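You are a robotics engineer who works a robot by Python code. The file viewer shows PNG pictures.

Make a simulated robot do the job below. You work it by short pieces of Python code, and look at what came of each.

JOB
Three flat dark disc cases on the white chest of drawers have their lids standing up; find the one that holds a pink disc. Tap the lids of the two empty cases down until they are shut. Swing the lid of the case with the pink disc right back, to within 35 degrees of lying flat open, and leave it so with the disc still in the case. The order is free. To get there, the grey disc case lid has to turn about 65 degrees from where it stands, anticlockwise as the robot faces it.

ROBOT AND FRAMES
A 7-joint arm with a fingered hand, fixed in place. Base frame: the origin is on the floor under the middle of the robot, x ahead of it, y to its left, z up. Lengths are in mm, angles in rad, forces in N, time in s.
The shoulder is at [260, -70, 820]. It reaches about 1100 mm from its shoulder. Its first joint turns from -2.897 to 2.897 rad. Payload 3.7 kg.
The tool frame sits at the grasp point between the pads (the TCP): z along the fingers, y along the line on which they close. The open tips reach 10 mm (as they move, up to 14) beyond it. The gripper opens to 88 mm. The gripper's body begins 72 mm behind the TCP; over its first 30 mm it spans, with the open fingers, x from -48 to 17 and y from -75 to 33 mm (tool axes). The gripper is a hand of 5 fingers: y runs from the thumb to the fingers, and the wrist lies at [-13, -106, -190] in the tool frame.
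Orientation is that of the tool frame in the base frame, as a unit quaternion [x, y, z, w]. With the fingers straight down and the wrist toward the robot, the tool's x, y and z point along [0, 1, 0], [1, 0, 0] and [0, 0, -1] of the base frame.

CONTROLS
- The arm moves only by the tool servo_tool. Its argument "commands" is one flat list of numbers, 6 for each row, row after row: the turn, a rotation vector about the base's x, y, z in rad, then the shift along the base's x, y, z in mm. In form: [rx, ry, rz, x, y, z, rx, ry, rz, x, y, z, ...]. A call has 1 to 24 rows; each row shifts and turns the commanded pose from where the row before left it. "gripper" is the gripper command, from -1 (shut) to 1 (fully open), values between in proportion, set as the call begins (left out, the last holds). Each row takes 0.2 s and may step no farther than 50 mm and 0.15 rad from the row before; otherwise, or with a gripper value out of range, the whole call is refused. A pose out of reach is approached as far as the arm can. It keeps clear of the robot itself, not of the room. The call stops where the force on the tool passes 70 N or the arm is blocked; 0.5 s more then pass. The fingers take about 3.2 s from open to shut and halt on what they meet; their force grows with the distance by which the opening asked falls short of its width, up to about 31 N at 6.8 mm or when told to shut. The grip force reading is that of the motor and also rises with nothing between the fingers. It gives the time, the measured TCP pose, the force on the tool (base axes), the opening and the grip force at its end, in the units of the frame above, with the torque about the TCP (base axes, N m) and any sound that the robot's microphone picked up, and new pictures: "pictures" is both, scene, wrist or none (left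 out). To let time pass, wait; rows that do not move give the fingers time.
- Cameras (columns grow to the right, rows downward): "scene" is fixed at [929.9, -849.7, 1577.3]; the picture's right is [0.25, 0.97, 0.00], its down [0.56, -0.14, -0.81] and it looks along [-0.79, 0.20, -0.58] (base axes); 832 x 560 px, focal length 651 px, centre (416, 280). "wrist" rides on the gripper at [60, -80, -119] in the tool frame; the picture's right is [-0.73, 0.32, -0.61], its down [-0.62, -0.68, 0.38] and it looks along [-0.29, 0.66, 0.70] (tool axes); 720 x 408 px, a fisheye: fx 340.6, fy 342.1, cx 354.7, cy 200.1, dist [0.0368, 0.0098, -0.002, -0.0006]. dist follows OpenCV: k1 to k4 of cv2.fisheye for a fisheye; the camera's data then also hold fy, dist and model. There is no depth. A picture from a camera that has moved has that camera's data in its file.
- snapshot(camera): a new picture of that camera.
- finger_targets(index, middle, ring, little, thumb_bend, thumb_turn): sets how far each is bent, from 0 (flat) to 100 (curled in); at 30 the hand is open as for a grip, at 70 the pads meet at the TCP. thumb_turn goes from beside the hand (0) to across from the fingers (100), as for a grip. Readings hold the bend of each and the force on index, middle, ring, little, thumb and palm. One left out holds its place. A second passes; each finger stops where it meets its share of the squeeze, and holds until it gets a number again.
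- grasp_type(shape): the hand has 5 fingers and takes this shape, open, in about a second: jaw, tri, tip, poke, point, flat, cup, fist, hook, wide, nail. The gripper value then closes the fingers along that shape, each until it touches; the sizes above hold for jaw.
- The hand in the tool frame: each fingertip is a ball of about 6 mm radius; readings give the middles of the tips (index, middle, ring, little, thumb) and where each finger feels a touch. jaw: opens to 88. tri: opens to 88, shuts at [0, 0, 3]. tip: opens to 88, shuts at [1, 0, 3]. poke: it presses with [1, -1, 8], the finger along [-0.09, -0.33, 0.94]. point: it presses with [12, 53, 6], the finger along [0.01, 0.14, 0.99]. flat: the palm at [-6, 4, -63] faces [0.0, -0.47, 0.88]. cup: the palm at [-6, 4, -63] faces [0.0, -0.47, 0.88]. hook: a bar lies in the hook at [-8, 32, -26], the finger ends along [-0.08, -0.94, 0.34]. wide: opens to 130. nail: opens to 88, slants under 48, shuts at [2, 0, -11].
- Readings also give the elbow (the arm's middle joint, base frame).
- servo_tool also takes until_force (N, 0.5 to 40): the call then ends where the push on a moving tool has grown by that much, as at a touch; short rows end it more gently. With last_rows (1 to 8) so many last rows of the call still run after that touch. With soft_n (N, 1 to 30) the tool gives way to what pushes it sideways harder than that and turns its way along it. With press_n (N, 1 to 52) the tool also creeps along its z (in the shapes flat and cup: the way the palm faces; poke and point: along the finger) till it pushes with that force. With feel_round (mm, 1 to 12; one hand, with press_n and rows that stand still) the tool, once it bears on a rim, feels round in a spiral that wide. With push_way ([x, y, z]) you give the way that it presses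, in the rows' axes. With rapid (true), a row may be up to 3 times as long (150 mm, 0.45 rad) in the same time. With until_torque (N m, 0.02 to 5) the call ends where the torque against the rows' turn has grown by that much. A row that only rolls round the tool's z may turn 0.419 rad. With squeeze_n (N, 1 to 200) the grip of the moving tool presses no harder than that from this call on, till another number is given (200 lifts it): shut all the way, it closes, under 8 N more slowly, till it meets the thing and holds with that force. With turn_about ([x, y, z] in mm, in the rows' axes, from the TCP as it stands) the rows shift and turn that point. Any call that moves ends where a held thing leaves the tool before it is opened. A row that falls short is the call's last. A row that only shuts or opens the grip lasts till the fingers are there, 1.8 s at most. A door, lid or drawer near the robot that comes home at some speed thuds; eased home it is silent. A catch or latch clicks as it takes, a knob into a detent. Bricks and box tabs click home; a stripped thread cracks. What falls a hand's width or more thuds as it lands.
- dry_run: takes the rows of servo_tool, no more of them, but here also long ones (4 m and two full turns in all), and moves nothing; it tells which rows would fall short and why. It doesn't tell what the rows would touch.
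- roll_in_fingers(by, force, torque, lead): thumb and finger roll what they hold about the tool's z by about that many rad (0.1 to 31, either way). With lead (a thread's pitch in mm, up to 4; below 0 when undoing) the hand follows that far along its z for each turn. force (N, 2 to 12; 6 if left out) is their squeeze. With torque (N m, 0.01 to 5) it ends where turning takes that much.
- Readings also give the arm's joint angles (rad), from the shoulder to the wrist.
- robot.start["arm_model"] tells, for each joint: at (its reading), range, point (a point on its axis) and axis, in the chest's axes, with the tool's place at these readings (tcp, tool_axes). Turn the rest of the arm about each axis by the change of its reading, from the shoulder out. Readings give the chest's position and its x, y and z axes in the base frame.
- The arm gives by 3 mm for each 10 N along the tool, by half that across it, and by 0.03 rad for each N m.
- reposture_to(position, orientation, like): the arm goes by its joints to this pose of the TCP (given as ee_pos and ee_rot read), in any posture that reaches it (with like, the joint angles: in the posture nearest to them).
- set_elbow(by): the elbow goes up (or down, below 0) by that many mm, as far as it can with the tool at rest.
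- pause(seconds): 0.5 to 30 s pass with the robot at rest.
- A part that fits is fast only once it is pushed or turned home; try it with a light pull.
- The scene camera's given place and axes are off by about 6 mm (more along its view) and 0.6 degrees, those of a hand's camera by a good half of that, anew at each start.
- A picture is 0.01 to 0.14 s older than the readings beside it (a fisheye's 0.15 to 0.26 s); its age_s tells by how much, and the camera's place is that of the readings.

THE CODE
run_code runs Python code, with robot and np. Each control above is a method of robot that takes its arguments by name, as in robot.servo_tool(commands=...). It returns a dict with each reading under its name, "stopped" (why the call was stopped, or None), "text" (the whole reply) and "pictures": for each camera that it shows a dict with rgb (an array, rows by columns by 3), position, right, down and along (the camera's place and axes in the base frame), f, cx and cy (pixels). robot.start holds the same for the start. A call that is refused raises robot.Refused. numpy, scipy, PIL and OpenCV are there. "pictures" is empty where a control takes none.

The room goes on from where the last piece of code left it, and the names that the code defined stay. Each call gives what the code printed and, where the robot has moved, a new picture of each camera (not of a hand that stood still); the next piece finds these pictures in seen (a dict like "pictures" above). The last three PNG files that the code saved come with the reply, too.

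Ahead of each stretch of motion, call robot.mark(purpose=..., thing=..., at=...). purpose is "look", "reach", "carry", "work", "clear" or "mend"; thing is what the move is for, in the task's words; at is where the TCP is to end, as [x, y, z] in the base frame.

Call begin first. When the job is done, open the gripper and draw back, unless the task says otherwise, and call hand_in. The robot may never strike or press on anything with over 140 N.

Request:
begin()

```text
The code runs in /workdir/runs/start0.
time: 0.0
ee_pos: [453.0, -417.8, 1268.3]
ee_rot: [0.707, 0.707, 0.0, 0.0]
force: [0.0, 0.3, 0.8]
torque: [-0.02, -0.01, 0.0]
width: 87.5
gripper_force: 0.1
shape: jaw
bend: [30.0, 30.0, 30.0, 30.0, 30.0, 97.0]
finger forces: [0.1, 0.0, 0.0, 0.0, 0.1, 0.0]
fingertips: [[5.4, 48.9, 2.1], [-9.5, 50.5, 3.3], [-23.4, 50.7, -0.3], [-35.6, 47.3, -16.0], [-0.7, -50.4, 1.1]]
joint angles: [-0.337, -0.436, -0.998, 1.36, 0.042, 1.515, -0.705]
elbow: [105.1, -164.3, 1253.5]
chest position: [260.5, 0.0, 819.1]
chest axes: [[1.0, 0.0002, -0.0006], [-0.0002, 1.0, 0.0009], [0.0006, -0.0009, 1.0]]
at 0 s; pictures: scene, wrist
```

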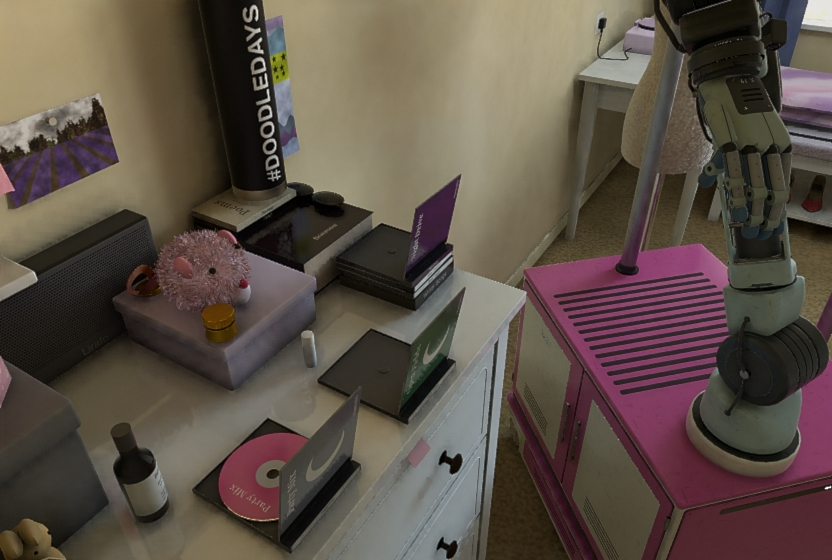

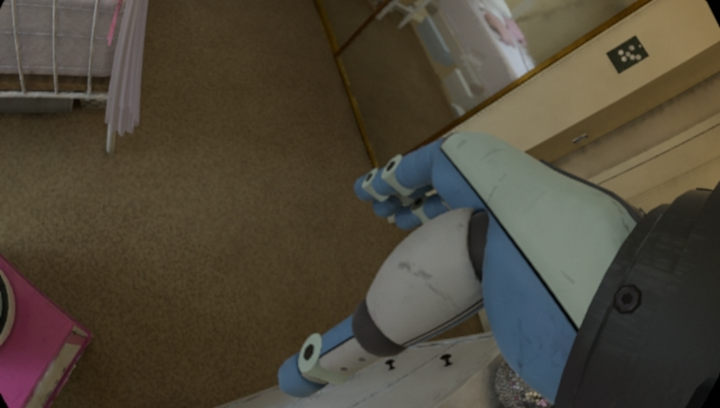

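```python
import json
from PIL import Image
s=robot.start
print(s.keys())
for k,v in s.items():
    if k not in('pictures','text'): print(k,v)
for c,p in s['pictures'].items():
    print(c,{k:v for k,v in p.items() if k!='rgb'})
sc=s['pictures']['scene']
im=Image.fromarray(sc['rgb'])
im.save('scene0.png')
im.crop((170,360,400,560)).resize((1380,1200),Image.LANCZOS).save('c1.png')
im.crop((300,270,490,440)).resize((1330,1190),Image.LANCZOS).save('c2.png')
im.crop((310,160,490,320)).resize((1260,1120),Image.LANCZOS).save('c3.png')
```

```text
dict_keys(['stopped', 'text', 'time', 'ee_pos', 'ee_rot', 'force', 'torque', 'width', 'gripper_force', 'shape', 'bend', 'finger forces', 'fingertips', 'joint angles', 'elbow', 'chest position', 'chest axes', 'pictures', 'arm_model'])
stopped None
time 0.0
ee_pos [453.0, -417.8, 1268.3]
ee_rot [0.707, 0.707, 0.0, 0.0]
force [0.0, 0.3, 0.8]
torque [-0.02, -0.01, 0.0]
width 87.5
gripper_force 0.1
shape jaw
bend [30.0, 30.0, 30.0, 30.0, 30.0, 97.0]
finger forces [0.1, 0.0, 0.0, 0.0, 0.1, 0.0]
fingertips [[5.4, 48.9, 2.1], [-9.5, 50.5, 3.3], [-23.4, 50.7, -0.3], [-35.6, 47.3, -16.0], [-0.7, -50.4, 1.1]]
joint angles [-0.337, -0.436, -0.998, 1.36, 0.042, 1.515, -0.705]
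elbow [105.1, -164.3, 1253.5]
chest position [260.5, 0.0, 819.1]
chest axes [[1.0, 0.0002, -0.0006], [-0.0002, 1.0, 0.0009], [0.0006, -0.0009, 1.0]]
arm_model {'at': [-0.3365, -0.43686, -0.99903, 1.35909, 0.04171, 1.51495, -0.70494], 'range': [[-2.86234, 2.86234], [-1.46608, 2.05949], [-2.56563, 2.56563], [0.03491, 2.56563], [-2.86234, 2.86234], [-2.00713, 2.00713], [-3.00197, 3.00197]], 'point': [[-0.4, -69.4, -159.4], [-0.5, -69.3, 0.6], [-56.5, -88.7, 127.3], [-156.0, -160.5, 432.7], [-94.3, -246.3, 522.7], [85.7, -428.2, 639.5], [127.9, -428.3, 583.7]], 'axis': [[0.0006, -0.0009, -1.0], [-0.3302, 0.9439, -0.001], [-0.3999, -0.1389, 0.9059], [0.5404, 0.7626, 0.3555], [0.6397, -0.6468, 0.4152], [0.5171, 0.7619, 0.3901], [0.6034, -0.0013, -0.7974]], 'slides': [False, False, False, False, False, False, False], 'tcp': [192.0, -415.9, 449.9], 'tool_axes': [[0.0006, 1.0, -0.0012], [1.0, -0.0006, 0.002], [0.002, -0.0012, -1.0]]}
scene {'position': array([ 929.9, -849.7, 1577.3]), 'right': array([0.2472, 0.969 , 0.    ]), 'down': array([ 0.5639, -0.1439, -0.8132]), 'along': array([-0.788,  0.201, -0.582]), 'f': 650.9, 'cx': 416.0, 'cy': 280.0, 'age_s': 0.086}
wrist {'position': array([ 374.6, -358.6, 1385.9]), 'right': array([ 0.3226, -0.7263,  0.6069]), 'down': array([-0.6811, -0.6233, -0.384 ]), 'along': array([ 0.6572, -0.2896, -0.6958]), 'f': 340.6, 'cx': 354.7, 'cy': 200.1, 'fy': 342.1, 'dist': array([ 0.0368,  0.0098, -0.002 , -0.0006]), 'model': 'fisheye', 'age_s': 0.179}
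at 0 s; pictures: c1.png, c2.png, c3.png
```

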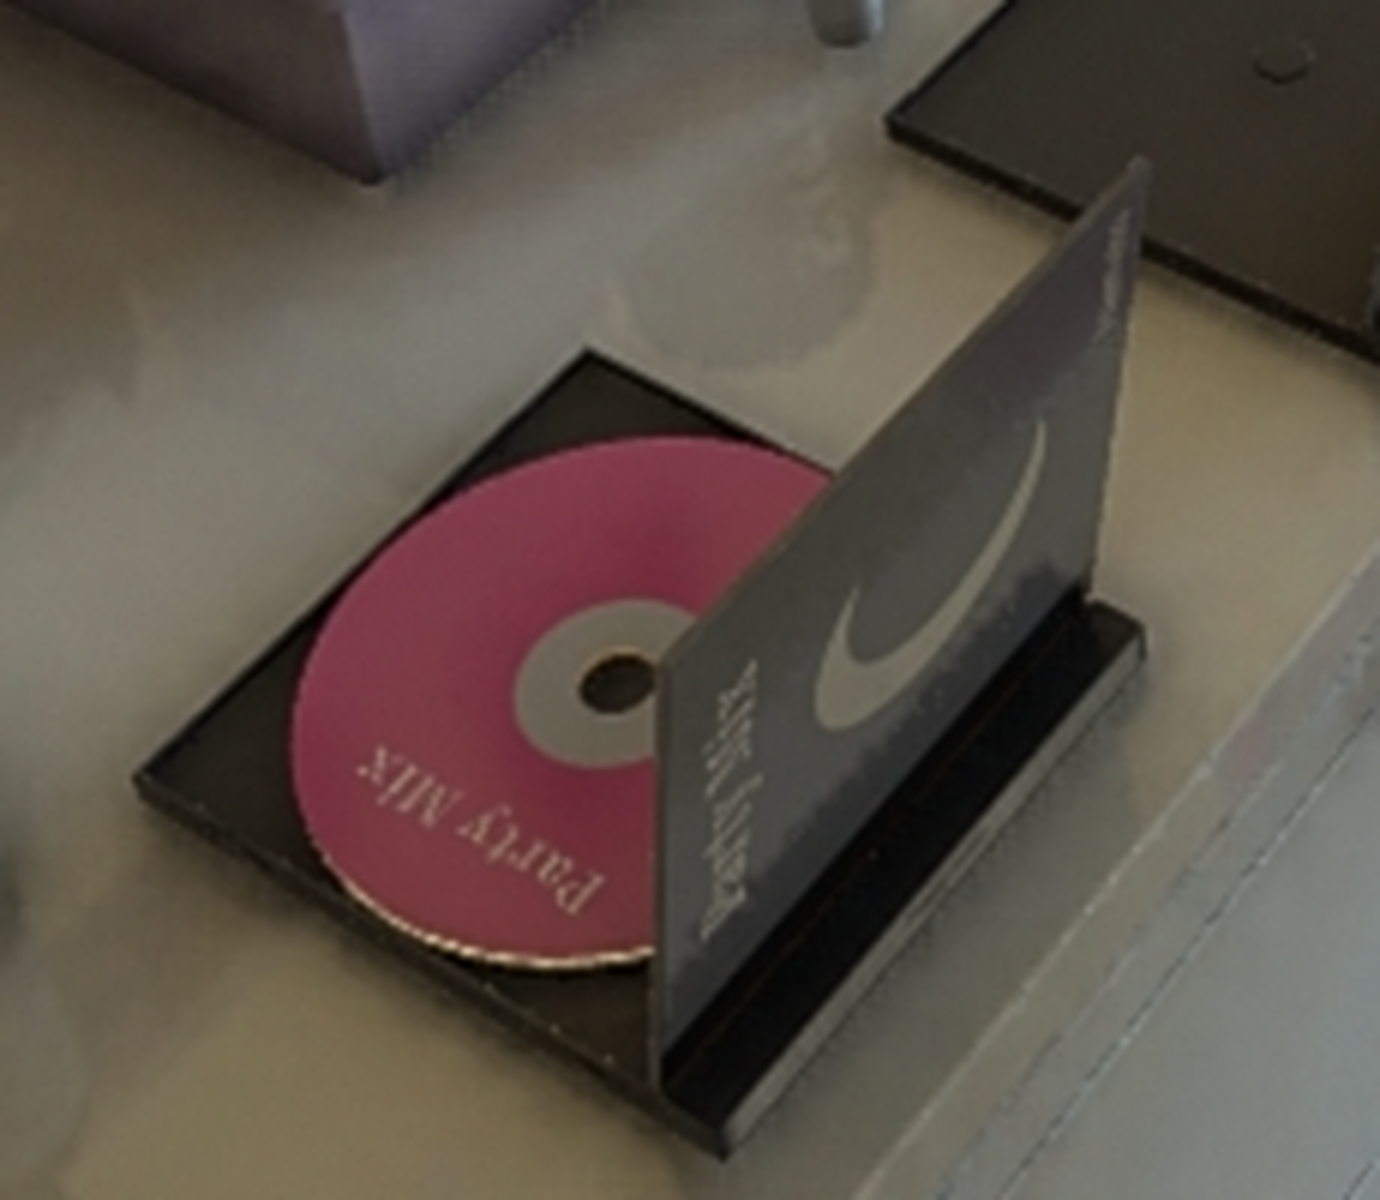

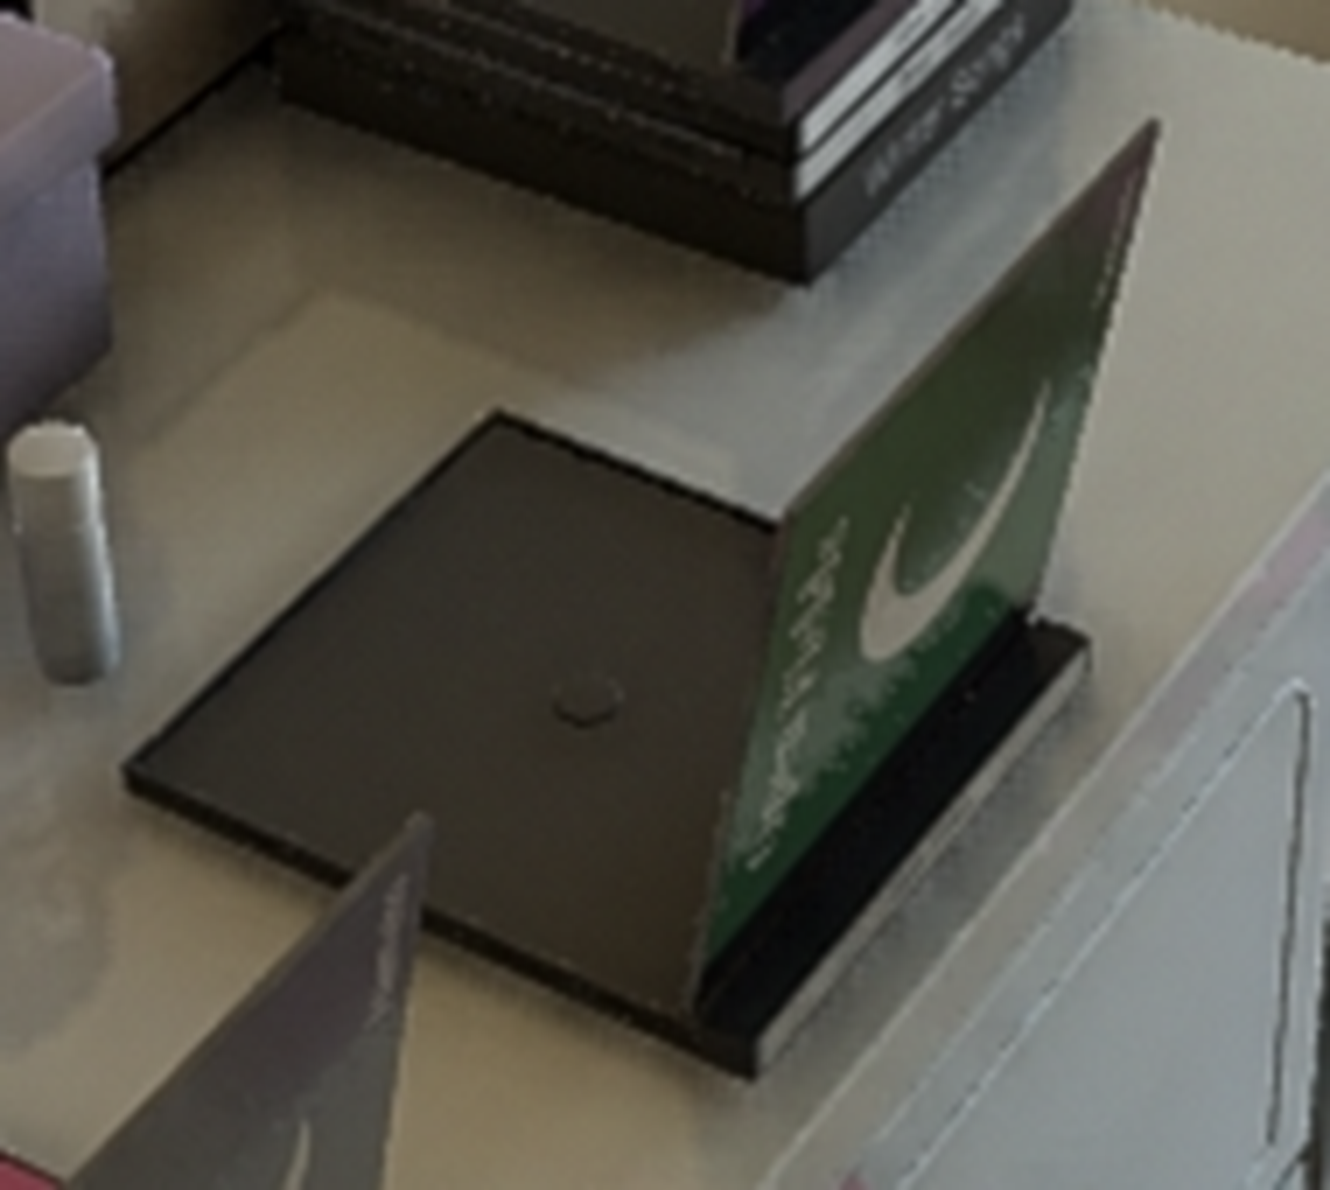

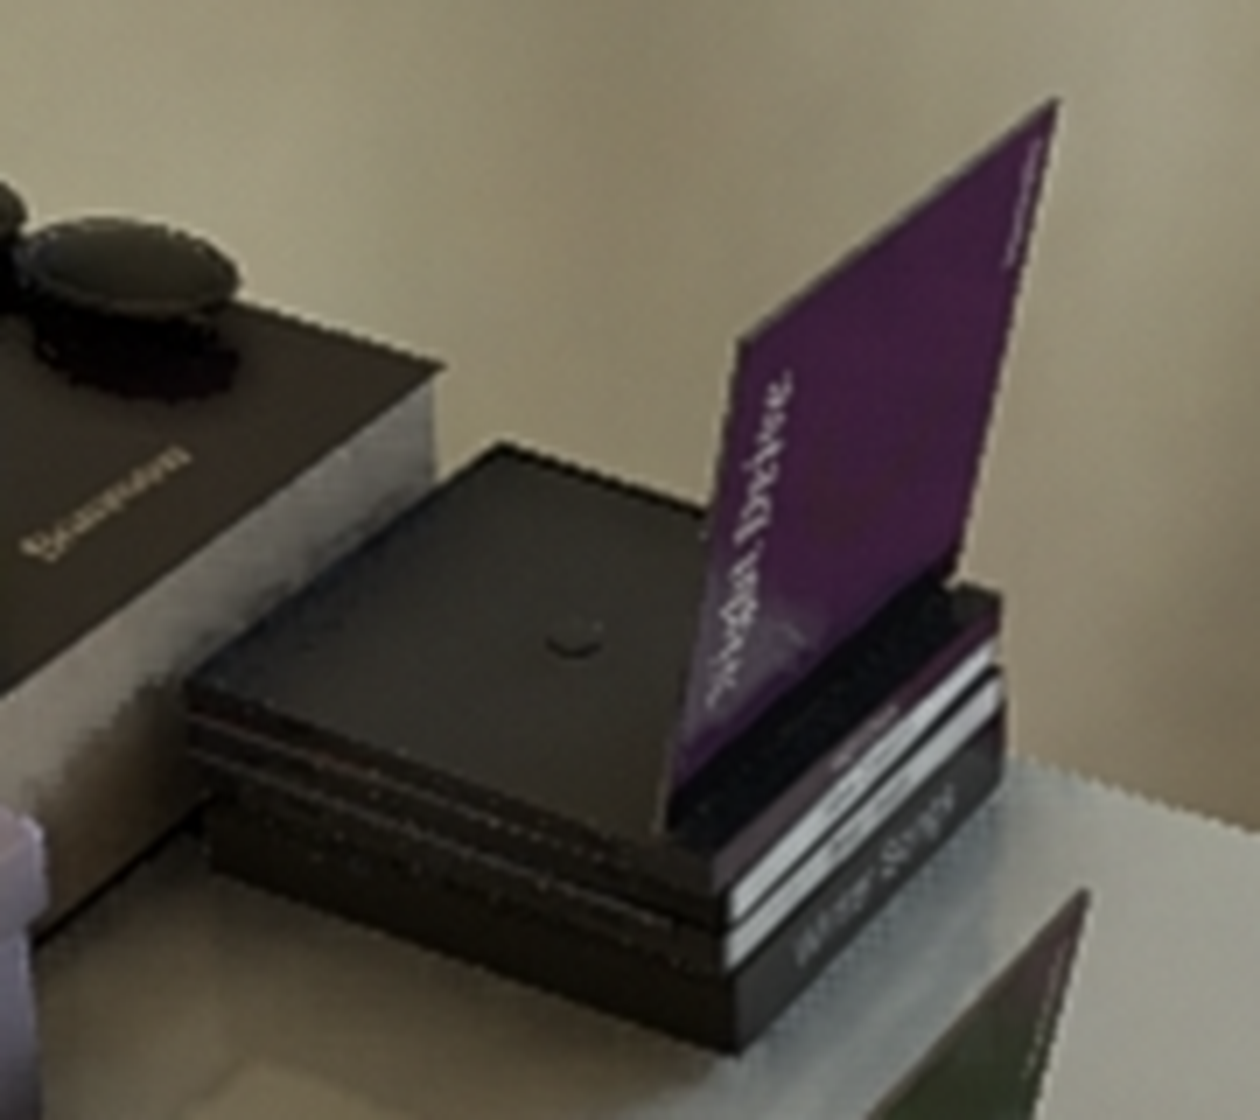

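```python
from scipy.optimize import least_squares
from scipy.spatial.transform import Rotation as Rot
import cv2
def ray(c,u,v):
    if c.get('model')=='fisheye':
        K=np.array([[c['f'],0,c['cx']],[0,c['fy'],c['cy']],[0,0,1]])
        x,y=cv2.fisheye.undistortPoints(np.array([[[u,v]]],float),K,np.array(c['dist'],float))[0,0]
    else:
        x,y=(u-c['cx'])/c['f'],(v-c['cy'])/c['f']
    d=c['along']+x*c['right']+y*c['down']; return d/np.linalg.norm(d)
def proj(c,P):
    P=np.atleast_2d(P)-c['position']
    X=np.stack([P@c['right'],P@c['down'],P@c['along']],1)
    if c.get('model')=='fisheye':
        r=np.hypot(X[:,0],X[:,1]); th=np.arctan2(r,X[:,2]); k=c['dist']
        td=th*(1+k[0]*th**2+k[1]*th**4+k[2]*th**6+k[3]*th**8)
        return np.stack([c['cx']+c['f']*td*X[:,0]/r,c['cy']+c['fy']*td*X[:,1]/r],1)
    return np.stack([c['cx']+c['f']*X[:,0]/X[:,2],c['cy']+c['f']*X[:,1]/X[:,2]],1)
def onz(c,u,v,z):
    d=ray(c,u,v); return c['position']+d*(z-c['position'][2])/d[2]
# several snapshots averaged to lower the grain
ims=[robot.snapshot(camera='scene')['pictures']['scene']['rgb'].astype(float) for i in range(6)]
avg0=np.mean(ims,0)
hsv=cv2.cvtColor(avg0.astype(np.uint8),cv2.COLOR_RGB2HSV)
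def cp(o,k,p): return (o[0]+p[0]/k-0.5,o[1]+p[1]/k-0.5)
disc=[(293,730),(305,650),(350,575),(420,515),(500,470),(590,443),(680,436),(760,447),(825,472),(305,820),(345,885),(420,935),(520,963),(600,963),(645,955)]
dp=[cp((170,360),6,p) for p in disc]
for z in (780,800,820,840,860,880,900):
    P=np.array([onz(sc,*p,z) for p in dp])
    r=least_squares(lambda a:np.hypot(P[:,0]-a[0],P[:,1]-a[1])-a[2],[P[:,0].mean(),P[:,1].mean(),60])
    print(z,r.x.round(1),np.std(r.fun).round(2))
obs={'grey':((170,360),6,dict(tn=(137,775),tf=(588,347),sn=(724,1128),sf=(1143,622),ln=(660,665),lf=(1141,157),hn=(655,1085),hf=(1090,590),snb=(724,1160))),
'green':((300,270),7,dict(tn=(124,768),tf=(497,408),sn=(755,1045),sf=(1090,640),ln=(782,520),lf=(1156,120),hn=(695,1010),hf=(1035,610),snb=(755,1080))),
'purple':((310,160),7,dict(tn=(185,685),tf=(500,442),sn=(715,860),sf=(1000,595),ln=(740,345),lf=(1057,98),hn=(662,825),hf=(955,575),snb=(715,893)))}
for n,(o,k,d) in obs.items():
    for z in (820,860):
        P={a:onz(sc,*cp(o,k,p),z) for a,p in d.items()}
        print(n,z,[np.linalg.norm(P[a]-P[b]).round(1) for a,b in (('tn','tf'),('sn','sf'),('tn','sn'),('tf','sf'))],{a:P[a].round(0)[:2] for a in('tn','tf','sn','sf')})
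```

```text
780 [ 275.8 -903.7   79.3] 0.67
800 [ 292.2 -902.4   77.3] 0.66
820 [ 308.6 -901.    75.3] 0.64
840 [ 325.  -899.7   73.4] 0.62
860 [ 341.4 -898.3   71.4] 0.61
880 [ 357.8 -897.    69.4] 0.59
900 [ 374.2 -895.6   67.4] 0.57
grey 820 [np.float64(153.0), np.float64(154.1), np.float64(173.4), np.float64(172.6)] {'tn': array([  308., -1010.]), 'tf': array([ 201., -900.]), 'sn': array([ 431., -887.]), 'sf': array([ 322., -778.])}
grey 860 [np.float64(144.9), np.float64(146.0), np.float64(164.2), np.float64(163.5)] {'tn': array([  341., -1001.]), 'tf': array([ 239., -898.]), 'sn': array([ 457., -885.]), 'sf': array([ 354., -781.])}
green 820 [np.float64(154.6), np.float64(153.1), np.float64(172.6), np.float64(173.3)] {'tn': array([ 137., -815.]), 'tf': array([  28., -705.]), 'sn': array([ 257., -692.]), 'sf': array([ 151., -582.])}
green 860 [np.float64(146.4), np.float64(145.0), np.float64(163.5), np.float64(164.1)] {'tn': array([ 178., -817.]), 'tf': array([  76., -713.]), 'sn': array([ 293., -700.]), 'sf': array([ 192., -596.])}
purple 820 [np.float64(168.0), np.float64(165.1), np.float64(183.1), np.float64(183.7)] {'tn': array([-216., -731.]), 'tf': array([-333., -610.]), 'sn': array([ -90., -599.]), 'sf': array([-204., -479.])}
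purple 860 [np.float64(159.1), np.float64(156.3), np.float64(173.4), np.float64(174.0)] {'tn': array([-156., -737.]), 'tf': array([-266., -623.]), 'sn': array([ -36., -612.]), 'sf': array([-144., -499.])}
at 0 s; pictures: none, as the robot has not moved
```

```python
def model(p,g):
    # p: hinge middle x,y,z, yaw of n (tray->spine), lid angle ; g: W, Lt (hinge->free edge), Ls (hinge->spine), Ll (lid), dzt, dzs, H
    c=np.array(p[:3]); n=np.array([np.cos(p[3]),np.sin(p[3]),0]); h=np.array([n[1],-n[0],0]); Z=np.array([0,0,1.])
    W,Lt,Ls,Ll,dzt,dzs,H=g
    l=-n*np.cos(p[4])+Z*np.sin(p[4])
    return dict(tn=c+h*W/2-n*Lt+Z*dzt,tf=c-h*W/2-n*Lt+Z*dzt,sn=c+h*W/2+n*Ls+Z*dzs,sf=c-h*W/2+n*Ls+Z*dzs,ln=c+h*W/2+l*Ll,lf=c-h*W/2+l*Ll,hn=c+h*W/2,hf=c-h*W/2,snb=c+h*W/2+n*Ls+Z*(dzs-H))
names=['grey','green','purple']
def res(a):
    g=[125,a[15],a[16],a[17],-1,1,a[18]]
    r=[]
    for i,nm in enumerate(names):
        o,k,d=obs[nm]; M=model(a[5*i:5*i+5],g)
        for q,p in d.items(): r+=list(proj(sc,M[q])[0]-cp(o,k,p))
    return r
a0=[465,-845,958,.785,1.57,325,-690,958,.785,1.57,85,-620,991,.785,1.57,127,15,127,10]
f=least_squares(res,a0); a=f.x
print(np.std(f.fun),a[15:].round(1))
for i,nm in enumerate(names): print(nm,a[5*i:5*i+3].round(1),np.degrees(a[5*i+3:5*i+5]).round(1))
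zt=a[2]-9
for nm,p in dict(corner=(526,292),edge=(315,558),balm=(310,364),bottle=(150,510),boxc=(232,390),boxr=(316,320),book=(317,294)).items(): print(nm,onz(sc,*p,zt).round(0))
w=s['pictures']['wrist']
Image.fromarray(w['rgb']).crop((200,280,600,408)).resize((1600,512),Image.LANCZOS).save('w.png')
Image.fromarray(avg0.astype(np.uint8)).crop((640,0,832,280)).resize((960,1400),Image.LANCZOS).save('h.png')
Image.fromarray((255*(avg0/255)**0.7).astype(np.uint8)).resize((1664,1120),Image.LANCZOS).save('s.png')
print(proj(w,[onz(sc,526,292,zt),onz(sc,315,558,zt)]))
```

```text
0.6548607673866955 [126.7  14.  129.9   9.1]
grey [ 473.6 -845.7  966.2] [44.5 99.3]
green [ 335.1 -687.8  966.9] [44.5 99.3]
purple [ 113.3 -626.2 1009.7] [43.9 99.5]
corner [ 166. -474.  957.]
edge [ 539. -857.  957.]
balm [ 248. -827.  957.]
bottle [  438. -1025.   957.]
boxc [ 273. -934.  957.]
boxr [ 153. -807.  957.]
book [  88. -797.  957.]
[[126.87855766 555.06492507]
 [439.08318784 398.82783927]]
at 0 s; pictures: w.png, h.png, s.png
```

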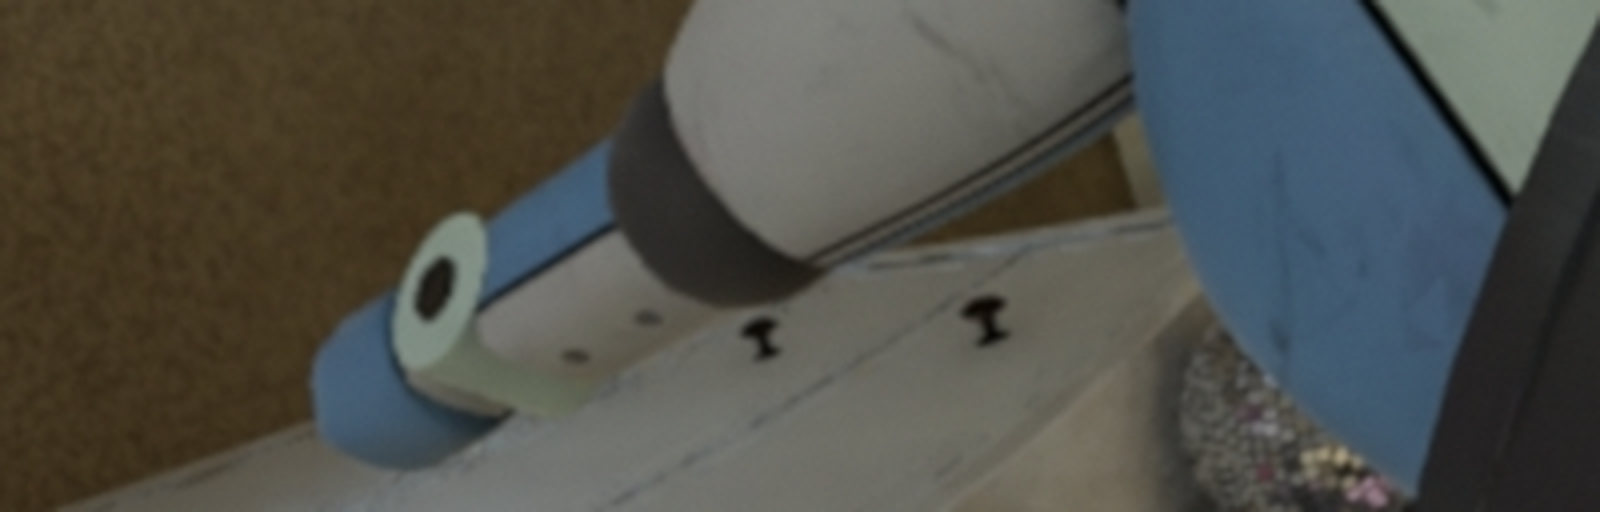

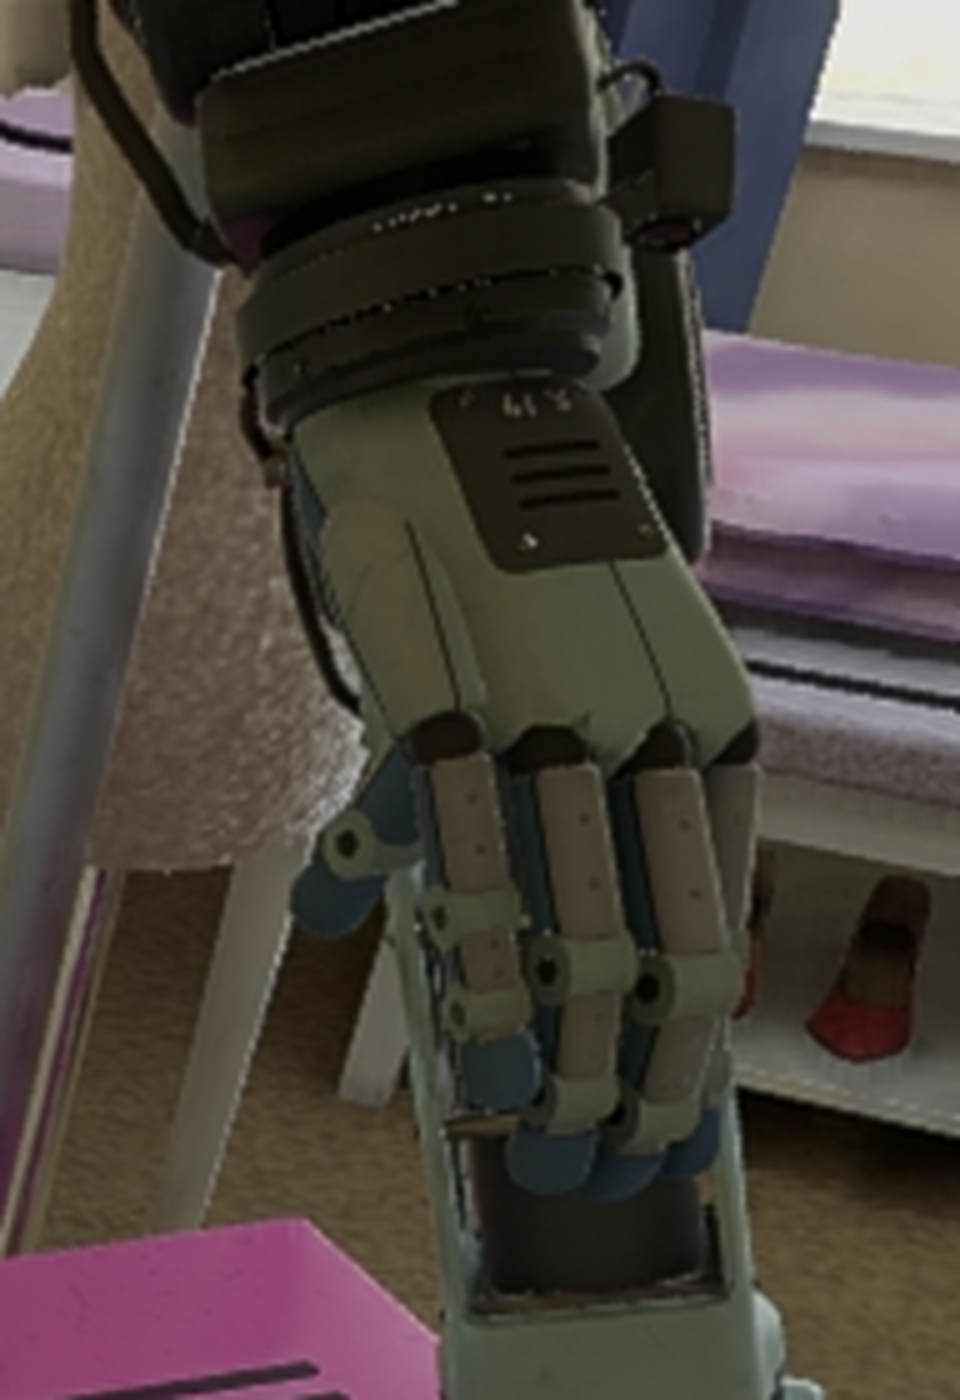

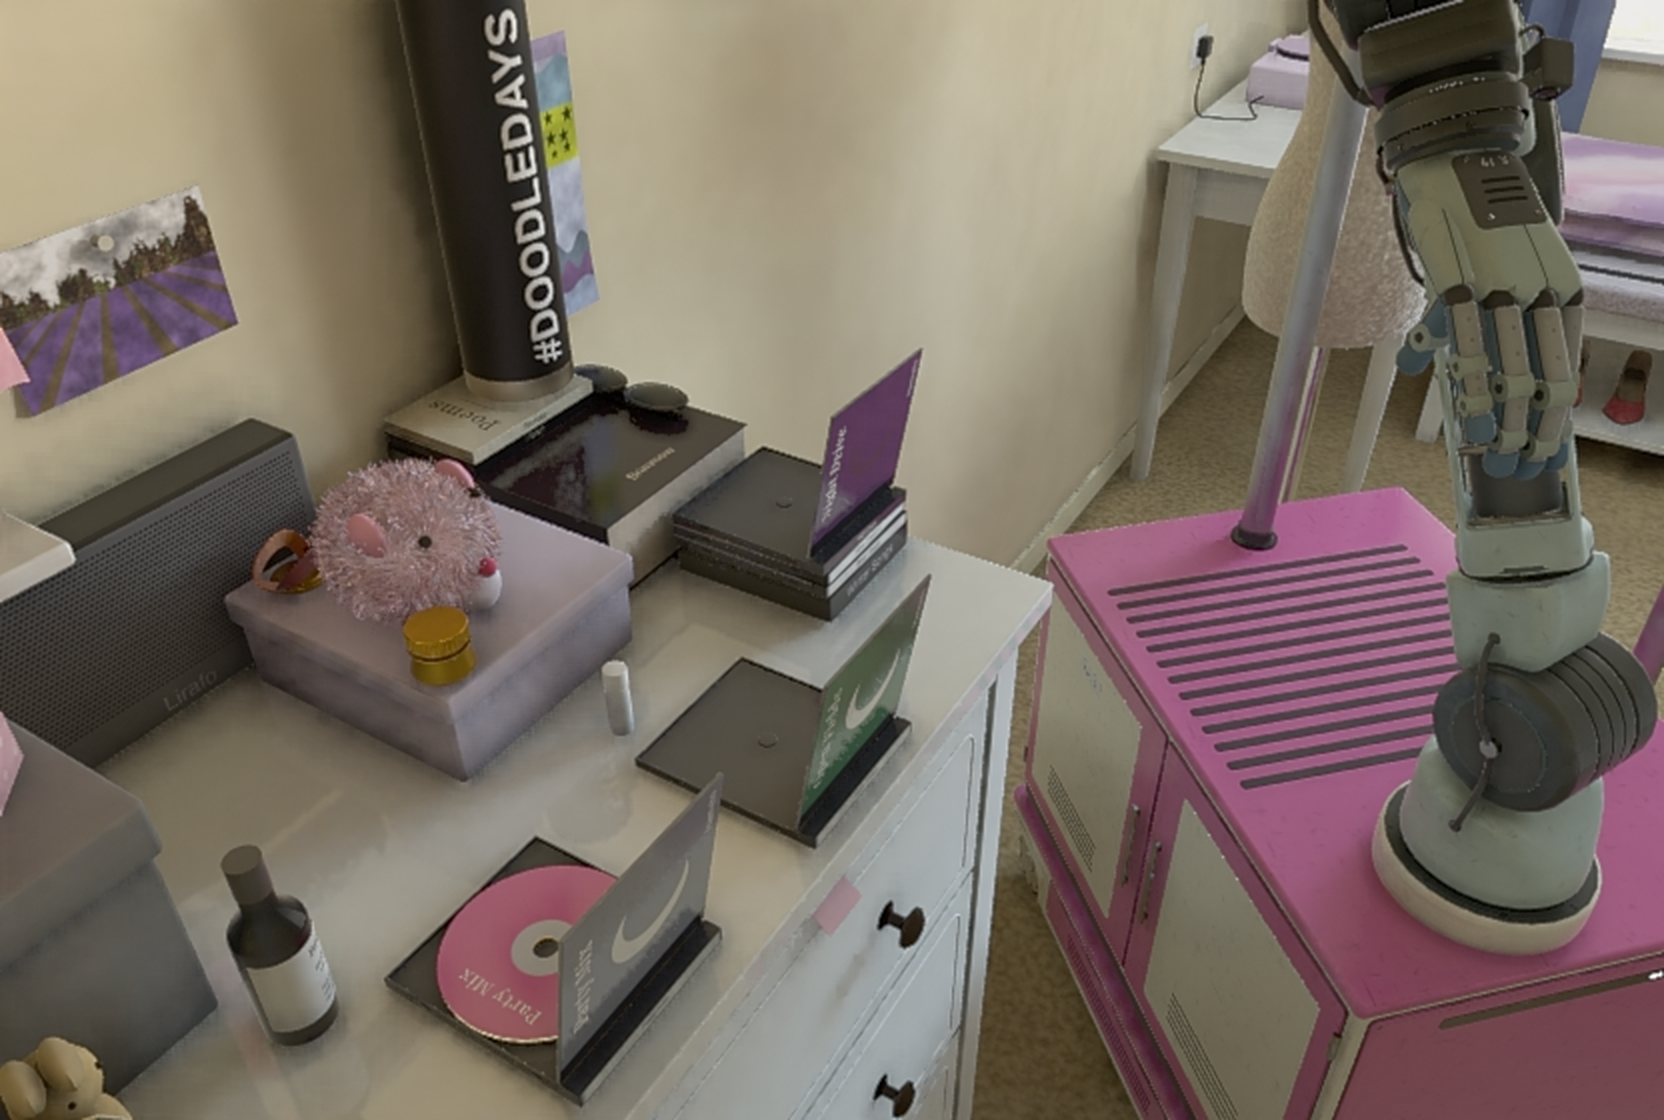

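```python
from scipy.spatial.transform import Slerp
from scipy.interpolate import CubicSpline
Z=np.array([0,0,1.])
C={nm:dict(c=a[5*i:5*i+3].copy(),yaw=a[5*i+3]) for i,nm in enumerate(names)}
def axes(nm):
    y=C[nm]['yaw']; n=np.array([np.cos(y),np.sin(y),0]); return C[nm]['c'],n,np.array([n[1],-n[0],0])
def lidpt(nm,deg,r,off,s_=0):
    # off>0: on the outer side of the lid
    c,n,h=axes(nm); t=np.radians(deg)
    return c+r*(-n*np.cos(t)+Z*np.sin(t))+off*(n*np.sin(t)+Z*np.cos(t))+h*s_
R0=Rot.from_matrix(np.array([[0,1,0],[1,0,0],[0,0,-1.]]).T)
def ori(yaw,pitch=0,roll=0):
    # pitch>0: tool y dips; roll>0: finger leans toward tool +x
    return Rot.from_euler('z',yaw,degrees=True)*Rot.from_euler('x',roll,degrees=True)*Rot.from_euler('y',pitch,degrees=True)*R0
TIP=np.array([12,52.2,0.])
last=robot.start
def cur(): return np.array(last['ee_pos'],float),Rot.from_quat(last['ee_rot'])
def tip(): p,R=cur(); return p+R.apply(TIP)
def rows(poses,start=None):
    p,R=start or cur(); out=[]
    for t,Q in poses:
        q=t-Q.apply(TIP); out+=list((Q*R.inv()).as_rotvec())+list(q-p); p,R=q,Q
    return [float(x) for x in out]
Rg=ori(-48,15,8); Rc=ori(-133,0,0)
print(Rg.as_matrix().round(2))
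pl=[(lidpt('grey',100,180,-25),Rg),(lidpt('grey',100,112,-20),Rg),(lidpt('grey',135,112,-7),Rg),(lidpt('grey',168,112,-7),Rg),
(lidpt('green',100,112,40),ori(-133,-20)),(lidpt('green',50,112,7),ori(-133,-5)),(lidpt('green',0,112,7),ori(-133,10)),(lidpt('green',0,80,100),ori(-133,0)),
(lidpt('purple',100,112,40),ori(-133,-20)),(lidpt('purple',50,112,7),ori(-133,-5)),(lidpt('purple',0,112,7),ori(-133,10))]
r=robot.dry_run(commands=rows(pl)); print(r['text'])
```

```text
[[ 0.74  0.67 -0.07]
 [ 0.66 -0.69  0.28]
 [ 0.14 -0.26 -0.96]]
would fall short: row 1, 2 (row 1: the arm is stretched; short by 56.0 mm and 0.122 rad; another posture of the arm reaches the last pose)
fingertips at the last pose, as now bent (base frame): [[29.0, -696.0, 1016.0], [19.0, -687.0, 1015.0], [8.0, -678.0, 1018.0], [-2.0, -669.0, 1034.0], [92.0, -621.0, 1034.0]]
at 0 s; pictures: scene, wrist
```

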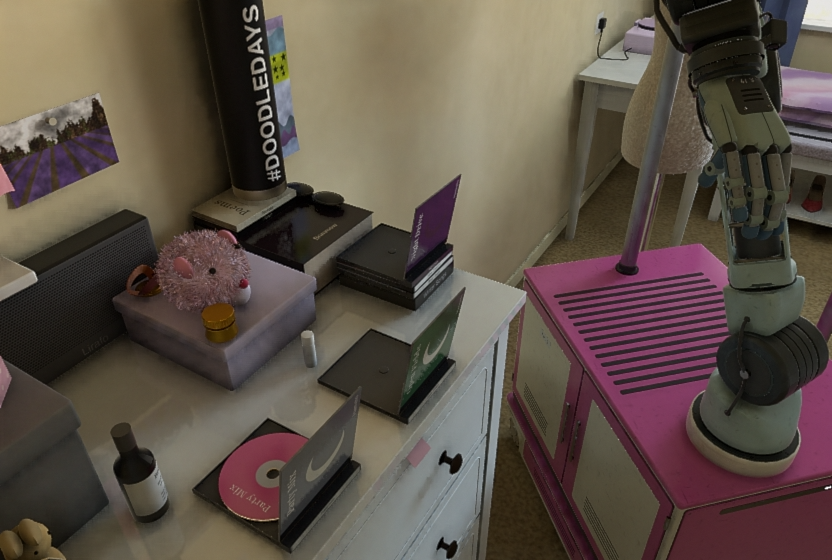

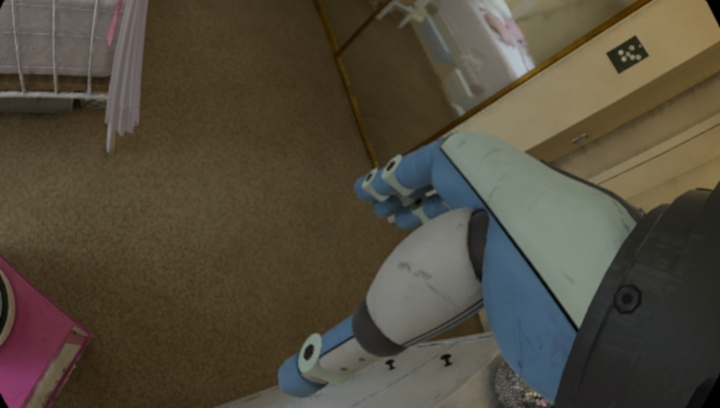

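```python
Rg=ori(-49,3,3)
goal=lidpt('grey',100,112,-20)-Rg.apply(TIP)
robot.mark(purpose='reach',thing='lid of the grey case with the pink disc',at=[float(x) for x in goal])
last=robot.grasp_type(shape='point'); print(last['text'])
SH=np.array([260,-70,820.])
def wd(t,Q): return np.linalg.norm(t+Q.apply(np.array([-13,-106,-190])-TIP)-SH).round(0)
pl=[(lidpt('grey',100,200,-25,-110),Rg),(lidpt('grey',100,150,-25,-40),Rg),(lidpt('grey',100,112,-20),Rg),(lidpt('grey',135,112,-7),Rg),(lidpt('grey',168,112,-7),Rg)]
print([wd(*p) for p in pl])
print(robot.dry_run(commands=rows(pl))['text'])
Image.fromarray(robot.snapshot(camera='scene')['pictures']['scene']['rgb']).crop((640,0,832,280)).resize((960,1400),Image.LANCZOS).save('h.png')
```

```text
time: 1.6
ee_pos: [452.9, -417.8, 1268.4]
ee_rot: [0.707, 0.707, 0.001, 0.0]
force: [0.6, -0.2, -0.1]
torque: [0.03, 0.01, 0.03]
width: 0.1
gripper_force: 0.0
shape: point
bend: [26.0, 96.0, 97.0, 95.0, 96.0, 57.0]
finger forces: [0.1, 0.0, 0.0, 0.0, 0.0, 0.0]
fingertips: [[11.9, 55.9, -1.5], [-7.7, -6.9, -44.1], [-21.7, -7.8, -48.3], [-32.6, -8.9, -51.1], [15.9, 29.5, -24.1]]
joint angles: [-0.337, -0.436, -1.0, 1.358, 0.042, 1.517, -0.705]
elbow: [105.1, -164.3, 1253.5]
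chest position: [260.5, 0.0, 819.1]
chest axes: [[1.0, 0.0, -0.0006], [0.0, 1.0, 0.0009], [0.0006, -0.0009, 1.0]]
[np.float64(811.0), np.float64(825.0), np.float64(830.0), np.float64(778.0), np.float64(735.0)]
every row is in reach
fingertips at the last pose, as now bent (base frame): [[553.0, -772.0, 998.0], [496.0, -741.0, 1043.0], [486.0, -749.0, 1047.0], [477.0, -756.0, 1049.0], [538.0, -751.0, 1021.0]]
at 2 s; pictures: scene, wrist, h.png
```

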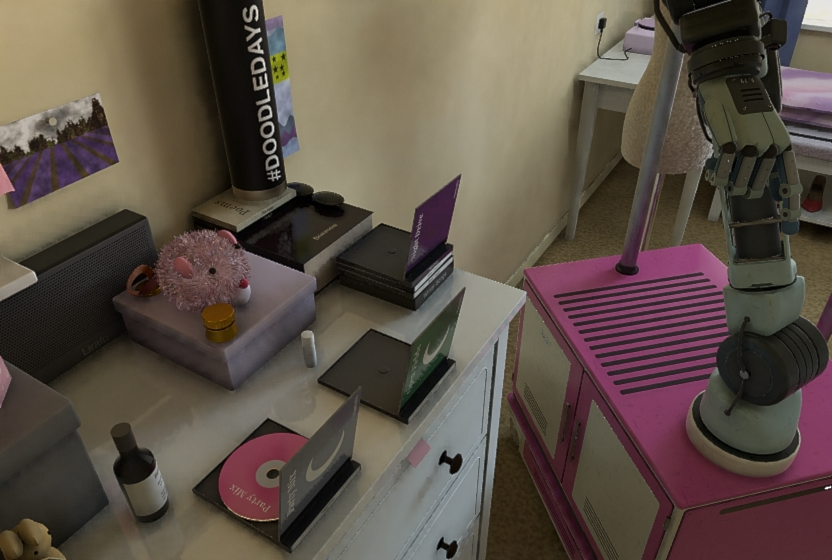

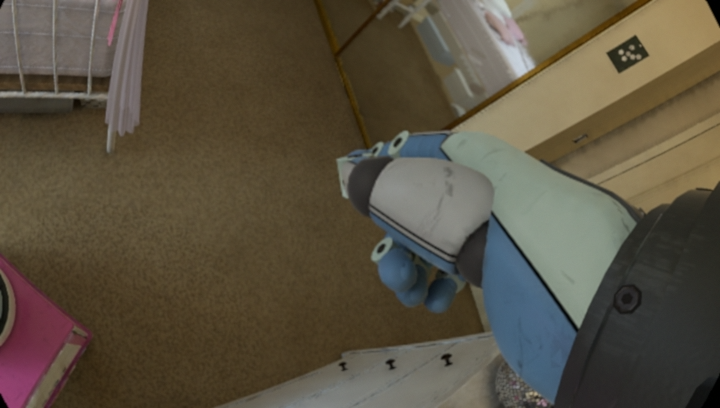

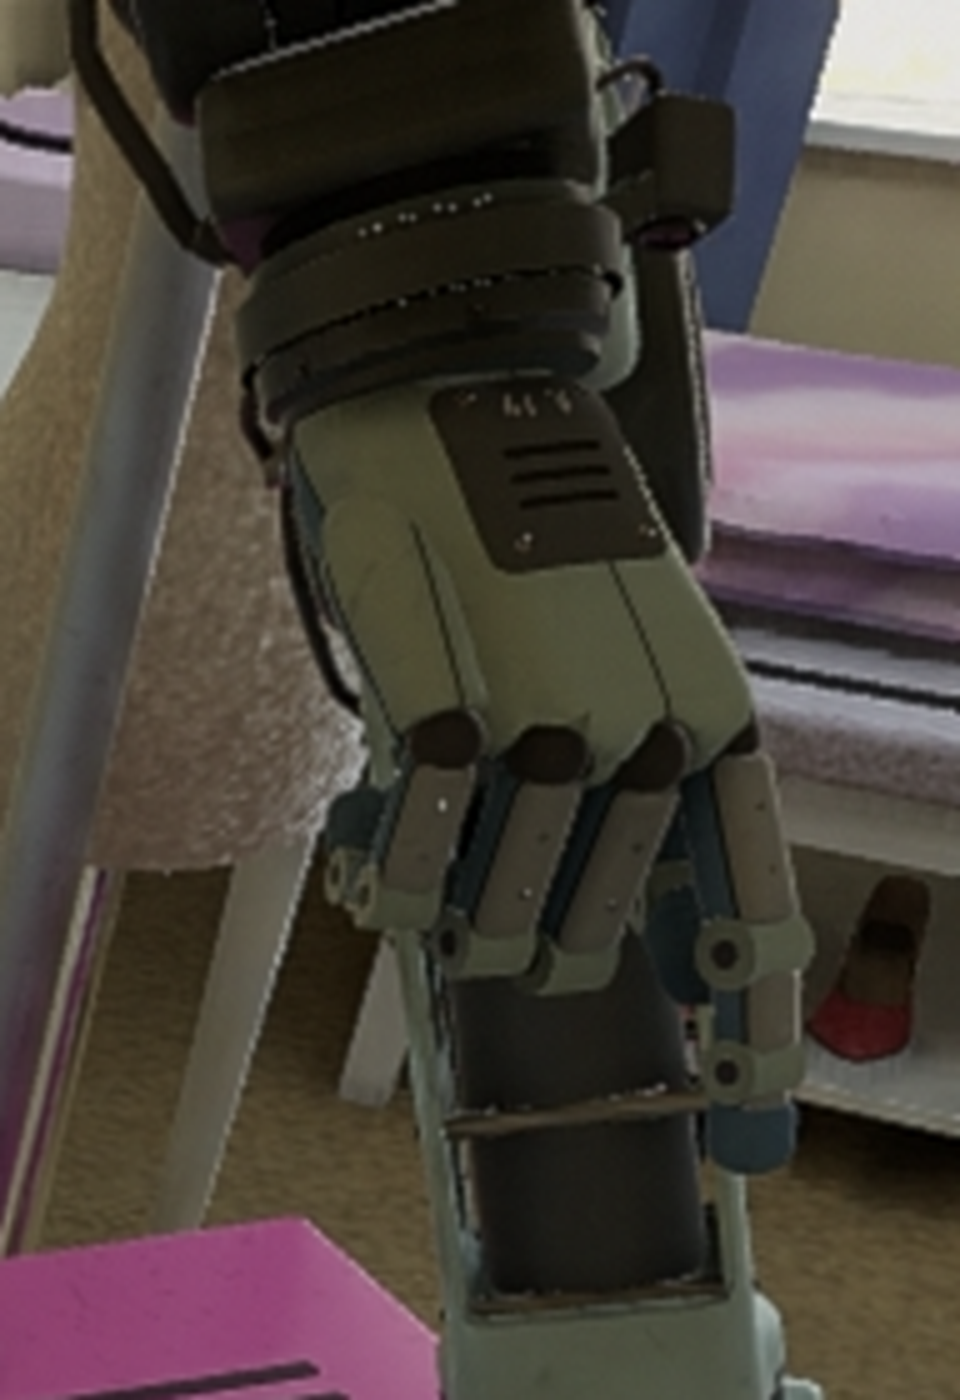

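```python
TIP=np.array([11.9,55.9,-1.5])
Rg=ori(-45,7,5)
def smooth(way,N,ease=True):
    # way: list of (tip, rot) after the present pose -> N poses on a spline
    p,R=cur(); pts=np.array([tip()]+[w_[0] for w_ in way]); Rs=Rot.concatenate([R]+[w_[1] for w_ in way])
    d=np.linalg.norm(np.diff(pts,axis=0),axis=1); an=(Rs[1:]*Rs[:-1].inv()).magnitude()
    u=np.r_[0,np.cumsum(np.maximum(d,an*250))]; u/=u[-1]
    sp=CubicSpline(u,pts,bc_type='natural'); sl=Slerp(u,Rs)
    v=np.ones(N)
    if ease and N>4: v[0]=v[-1]=.4; v[1]=v[-2]=.8
    t=np.clip(np.cumsum(v)/v.sum(),0,1)
    return [(sp(x),sl(x)) for x in t]
def go(poses,**k):
    global last
    last=robot.servo_tool(commands=rows(poses),**k)
    print(last['text']); print('tip',tip().round(1),'aim',np.round(poses[-1][0],1))
    return last
pl=[(lidpt('grey',90,195,-5,-95),Rg),(lidpt('grey',100,145,-22,-25),Rg),(lidpt('grey',100,114,-16,-5),Rg),(lidpt('grey',135,114,-7),Rg),(lidpt('grey',168,114,-7),Rg)]
print([wd(*p) for p in pl])
t=robot.dry_run(commands=rows(pl))['text']; print(t)
if 'every row' in t: go(smooth(pl[:1],13))
```

```text
[np.float64(844.0), np.float64(852.0), np.float64(847.0), np.float64(799.0), np.float64(755.0)]
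every row is in reach
fingertips at the last pose, as now bent (base frame): [[552.0, -768.0, 997.0], [494.0, -744.0, 1045.0], [485.0, -754.0, 1049.0], [476.0, -761.0, 1050.0], [536.0, -749.0, 1022.0]]
time: 5.3
ee_pos: [355.0, -749.8, 1166.8]
ee_rot: [0.919, 0.387, 0.014, -0.074]
force: [0.0, -1.2, 1.4]
torque: [0.01, -0.04, 0.0]
width: 80.7
gripper_force: 0.1
shape: point
bend: [29.0, 100.0, 100.0, 100.0, 99.0, 87.0]
finger forces: [0.1, 0.1, 0.0, 0.0, 0.0, 0.0]
fingertips: [[12.1, 52.5, -0.4], [-8.1, -6.2, -48.1], [-20.7, -7.6, -53.7], [-30.9, -8.0, -56.7], [15.3, 26.2, -22.7]]
joint angles: [-1.133, -0.661, -1.96, 0.799, -0.387, 1.508, -0.358]
elbow: [168.3, -357.4, 1177.6]
joints allow a turn about the tool's z of: [1.92, -0.524]
chest position: [260.5, -0.5, 819.1]
chest axes: [[1.0, 0.0, -0.0006], [0.0, 1.0, 0.0015], [0.0006, -0.0015, 1.0]]
tip [ 403.3 -780.1 1162.3] aim [ 403.4 -781.5 1161.2]
at 5 s; pictures: scene, wrist
```

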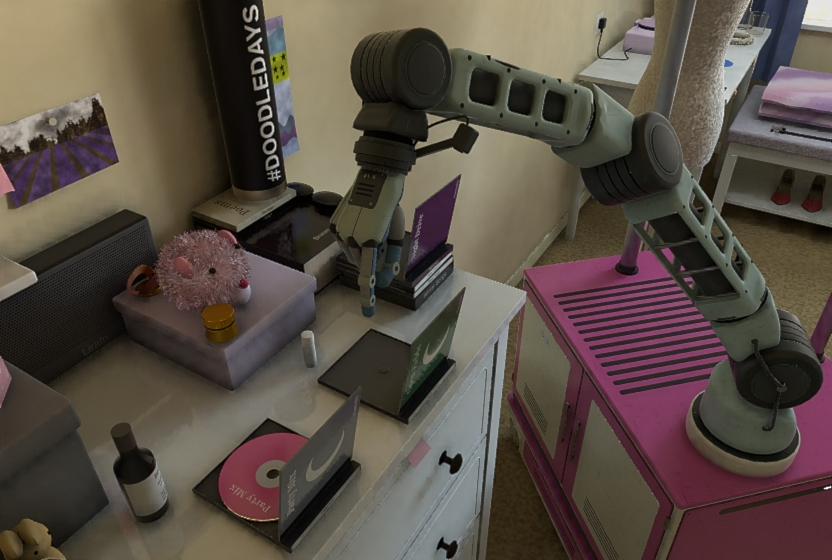

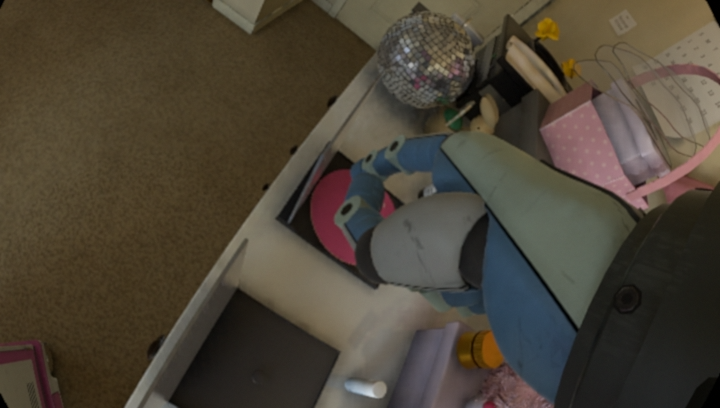

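```python
from PIL import ImageDraw
TIP=np.array([12.1,52.5,-0.4])
def snap(cam,n=4):
    ps=[robot.snapshot(camera=cam)['pictures'][cam] for i in range(n)]
    c=dict(ps[-1]); c['rgb']=np.mean([p['rgb'].astype(float) for p in ps],0); return c
def show(c,box,k,fn,pts=(),gam=0.7):
    im=Image.fromarray((255*(np.asarray(c['rgb'],float)/255)**gam).astype(np.uint8)).crop(box); im=im.resize((im.width*k,im.height*k),Image.LANCZOS)
    d=ImageDraw.Draw(im)
    for P in pts:
        u,v=(proj(c,P)[0]+0.5-np.array(box[:2]))*k; d.ellipse((u-3,v-3,u+3,v+3),outline=(0,255,0))
    im.save(fn)
w1=snap('wrist'); s1=snap('scene'); tip1=tip()
g=[125,a[15],a[16],a[17],-1,1,a[18]]
allp=[P for i in range(3) for P in model(a[5*i:5*i+5],g).values()]
show(w1,(260,125,420,300),7,'w1.png',allp+[tip1])
show(w1,(110,225,400,408),5,'w2.png',allp)
show(s1,(330,240,420,330),10,'s1.png',[tip1])
```

```text
at 5 s; pictures: w1.png, w2.png, s1.png
```

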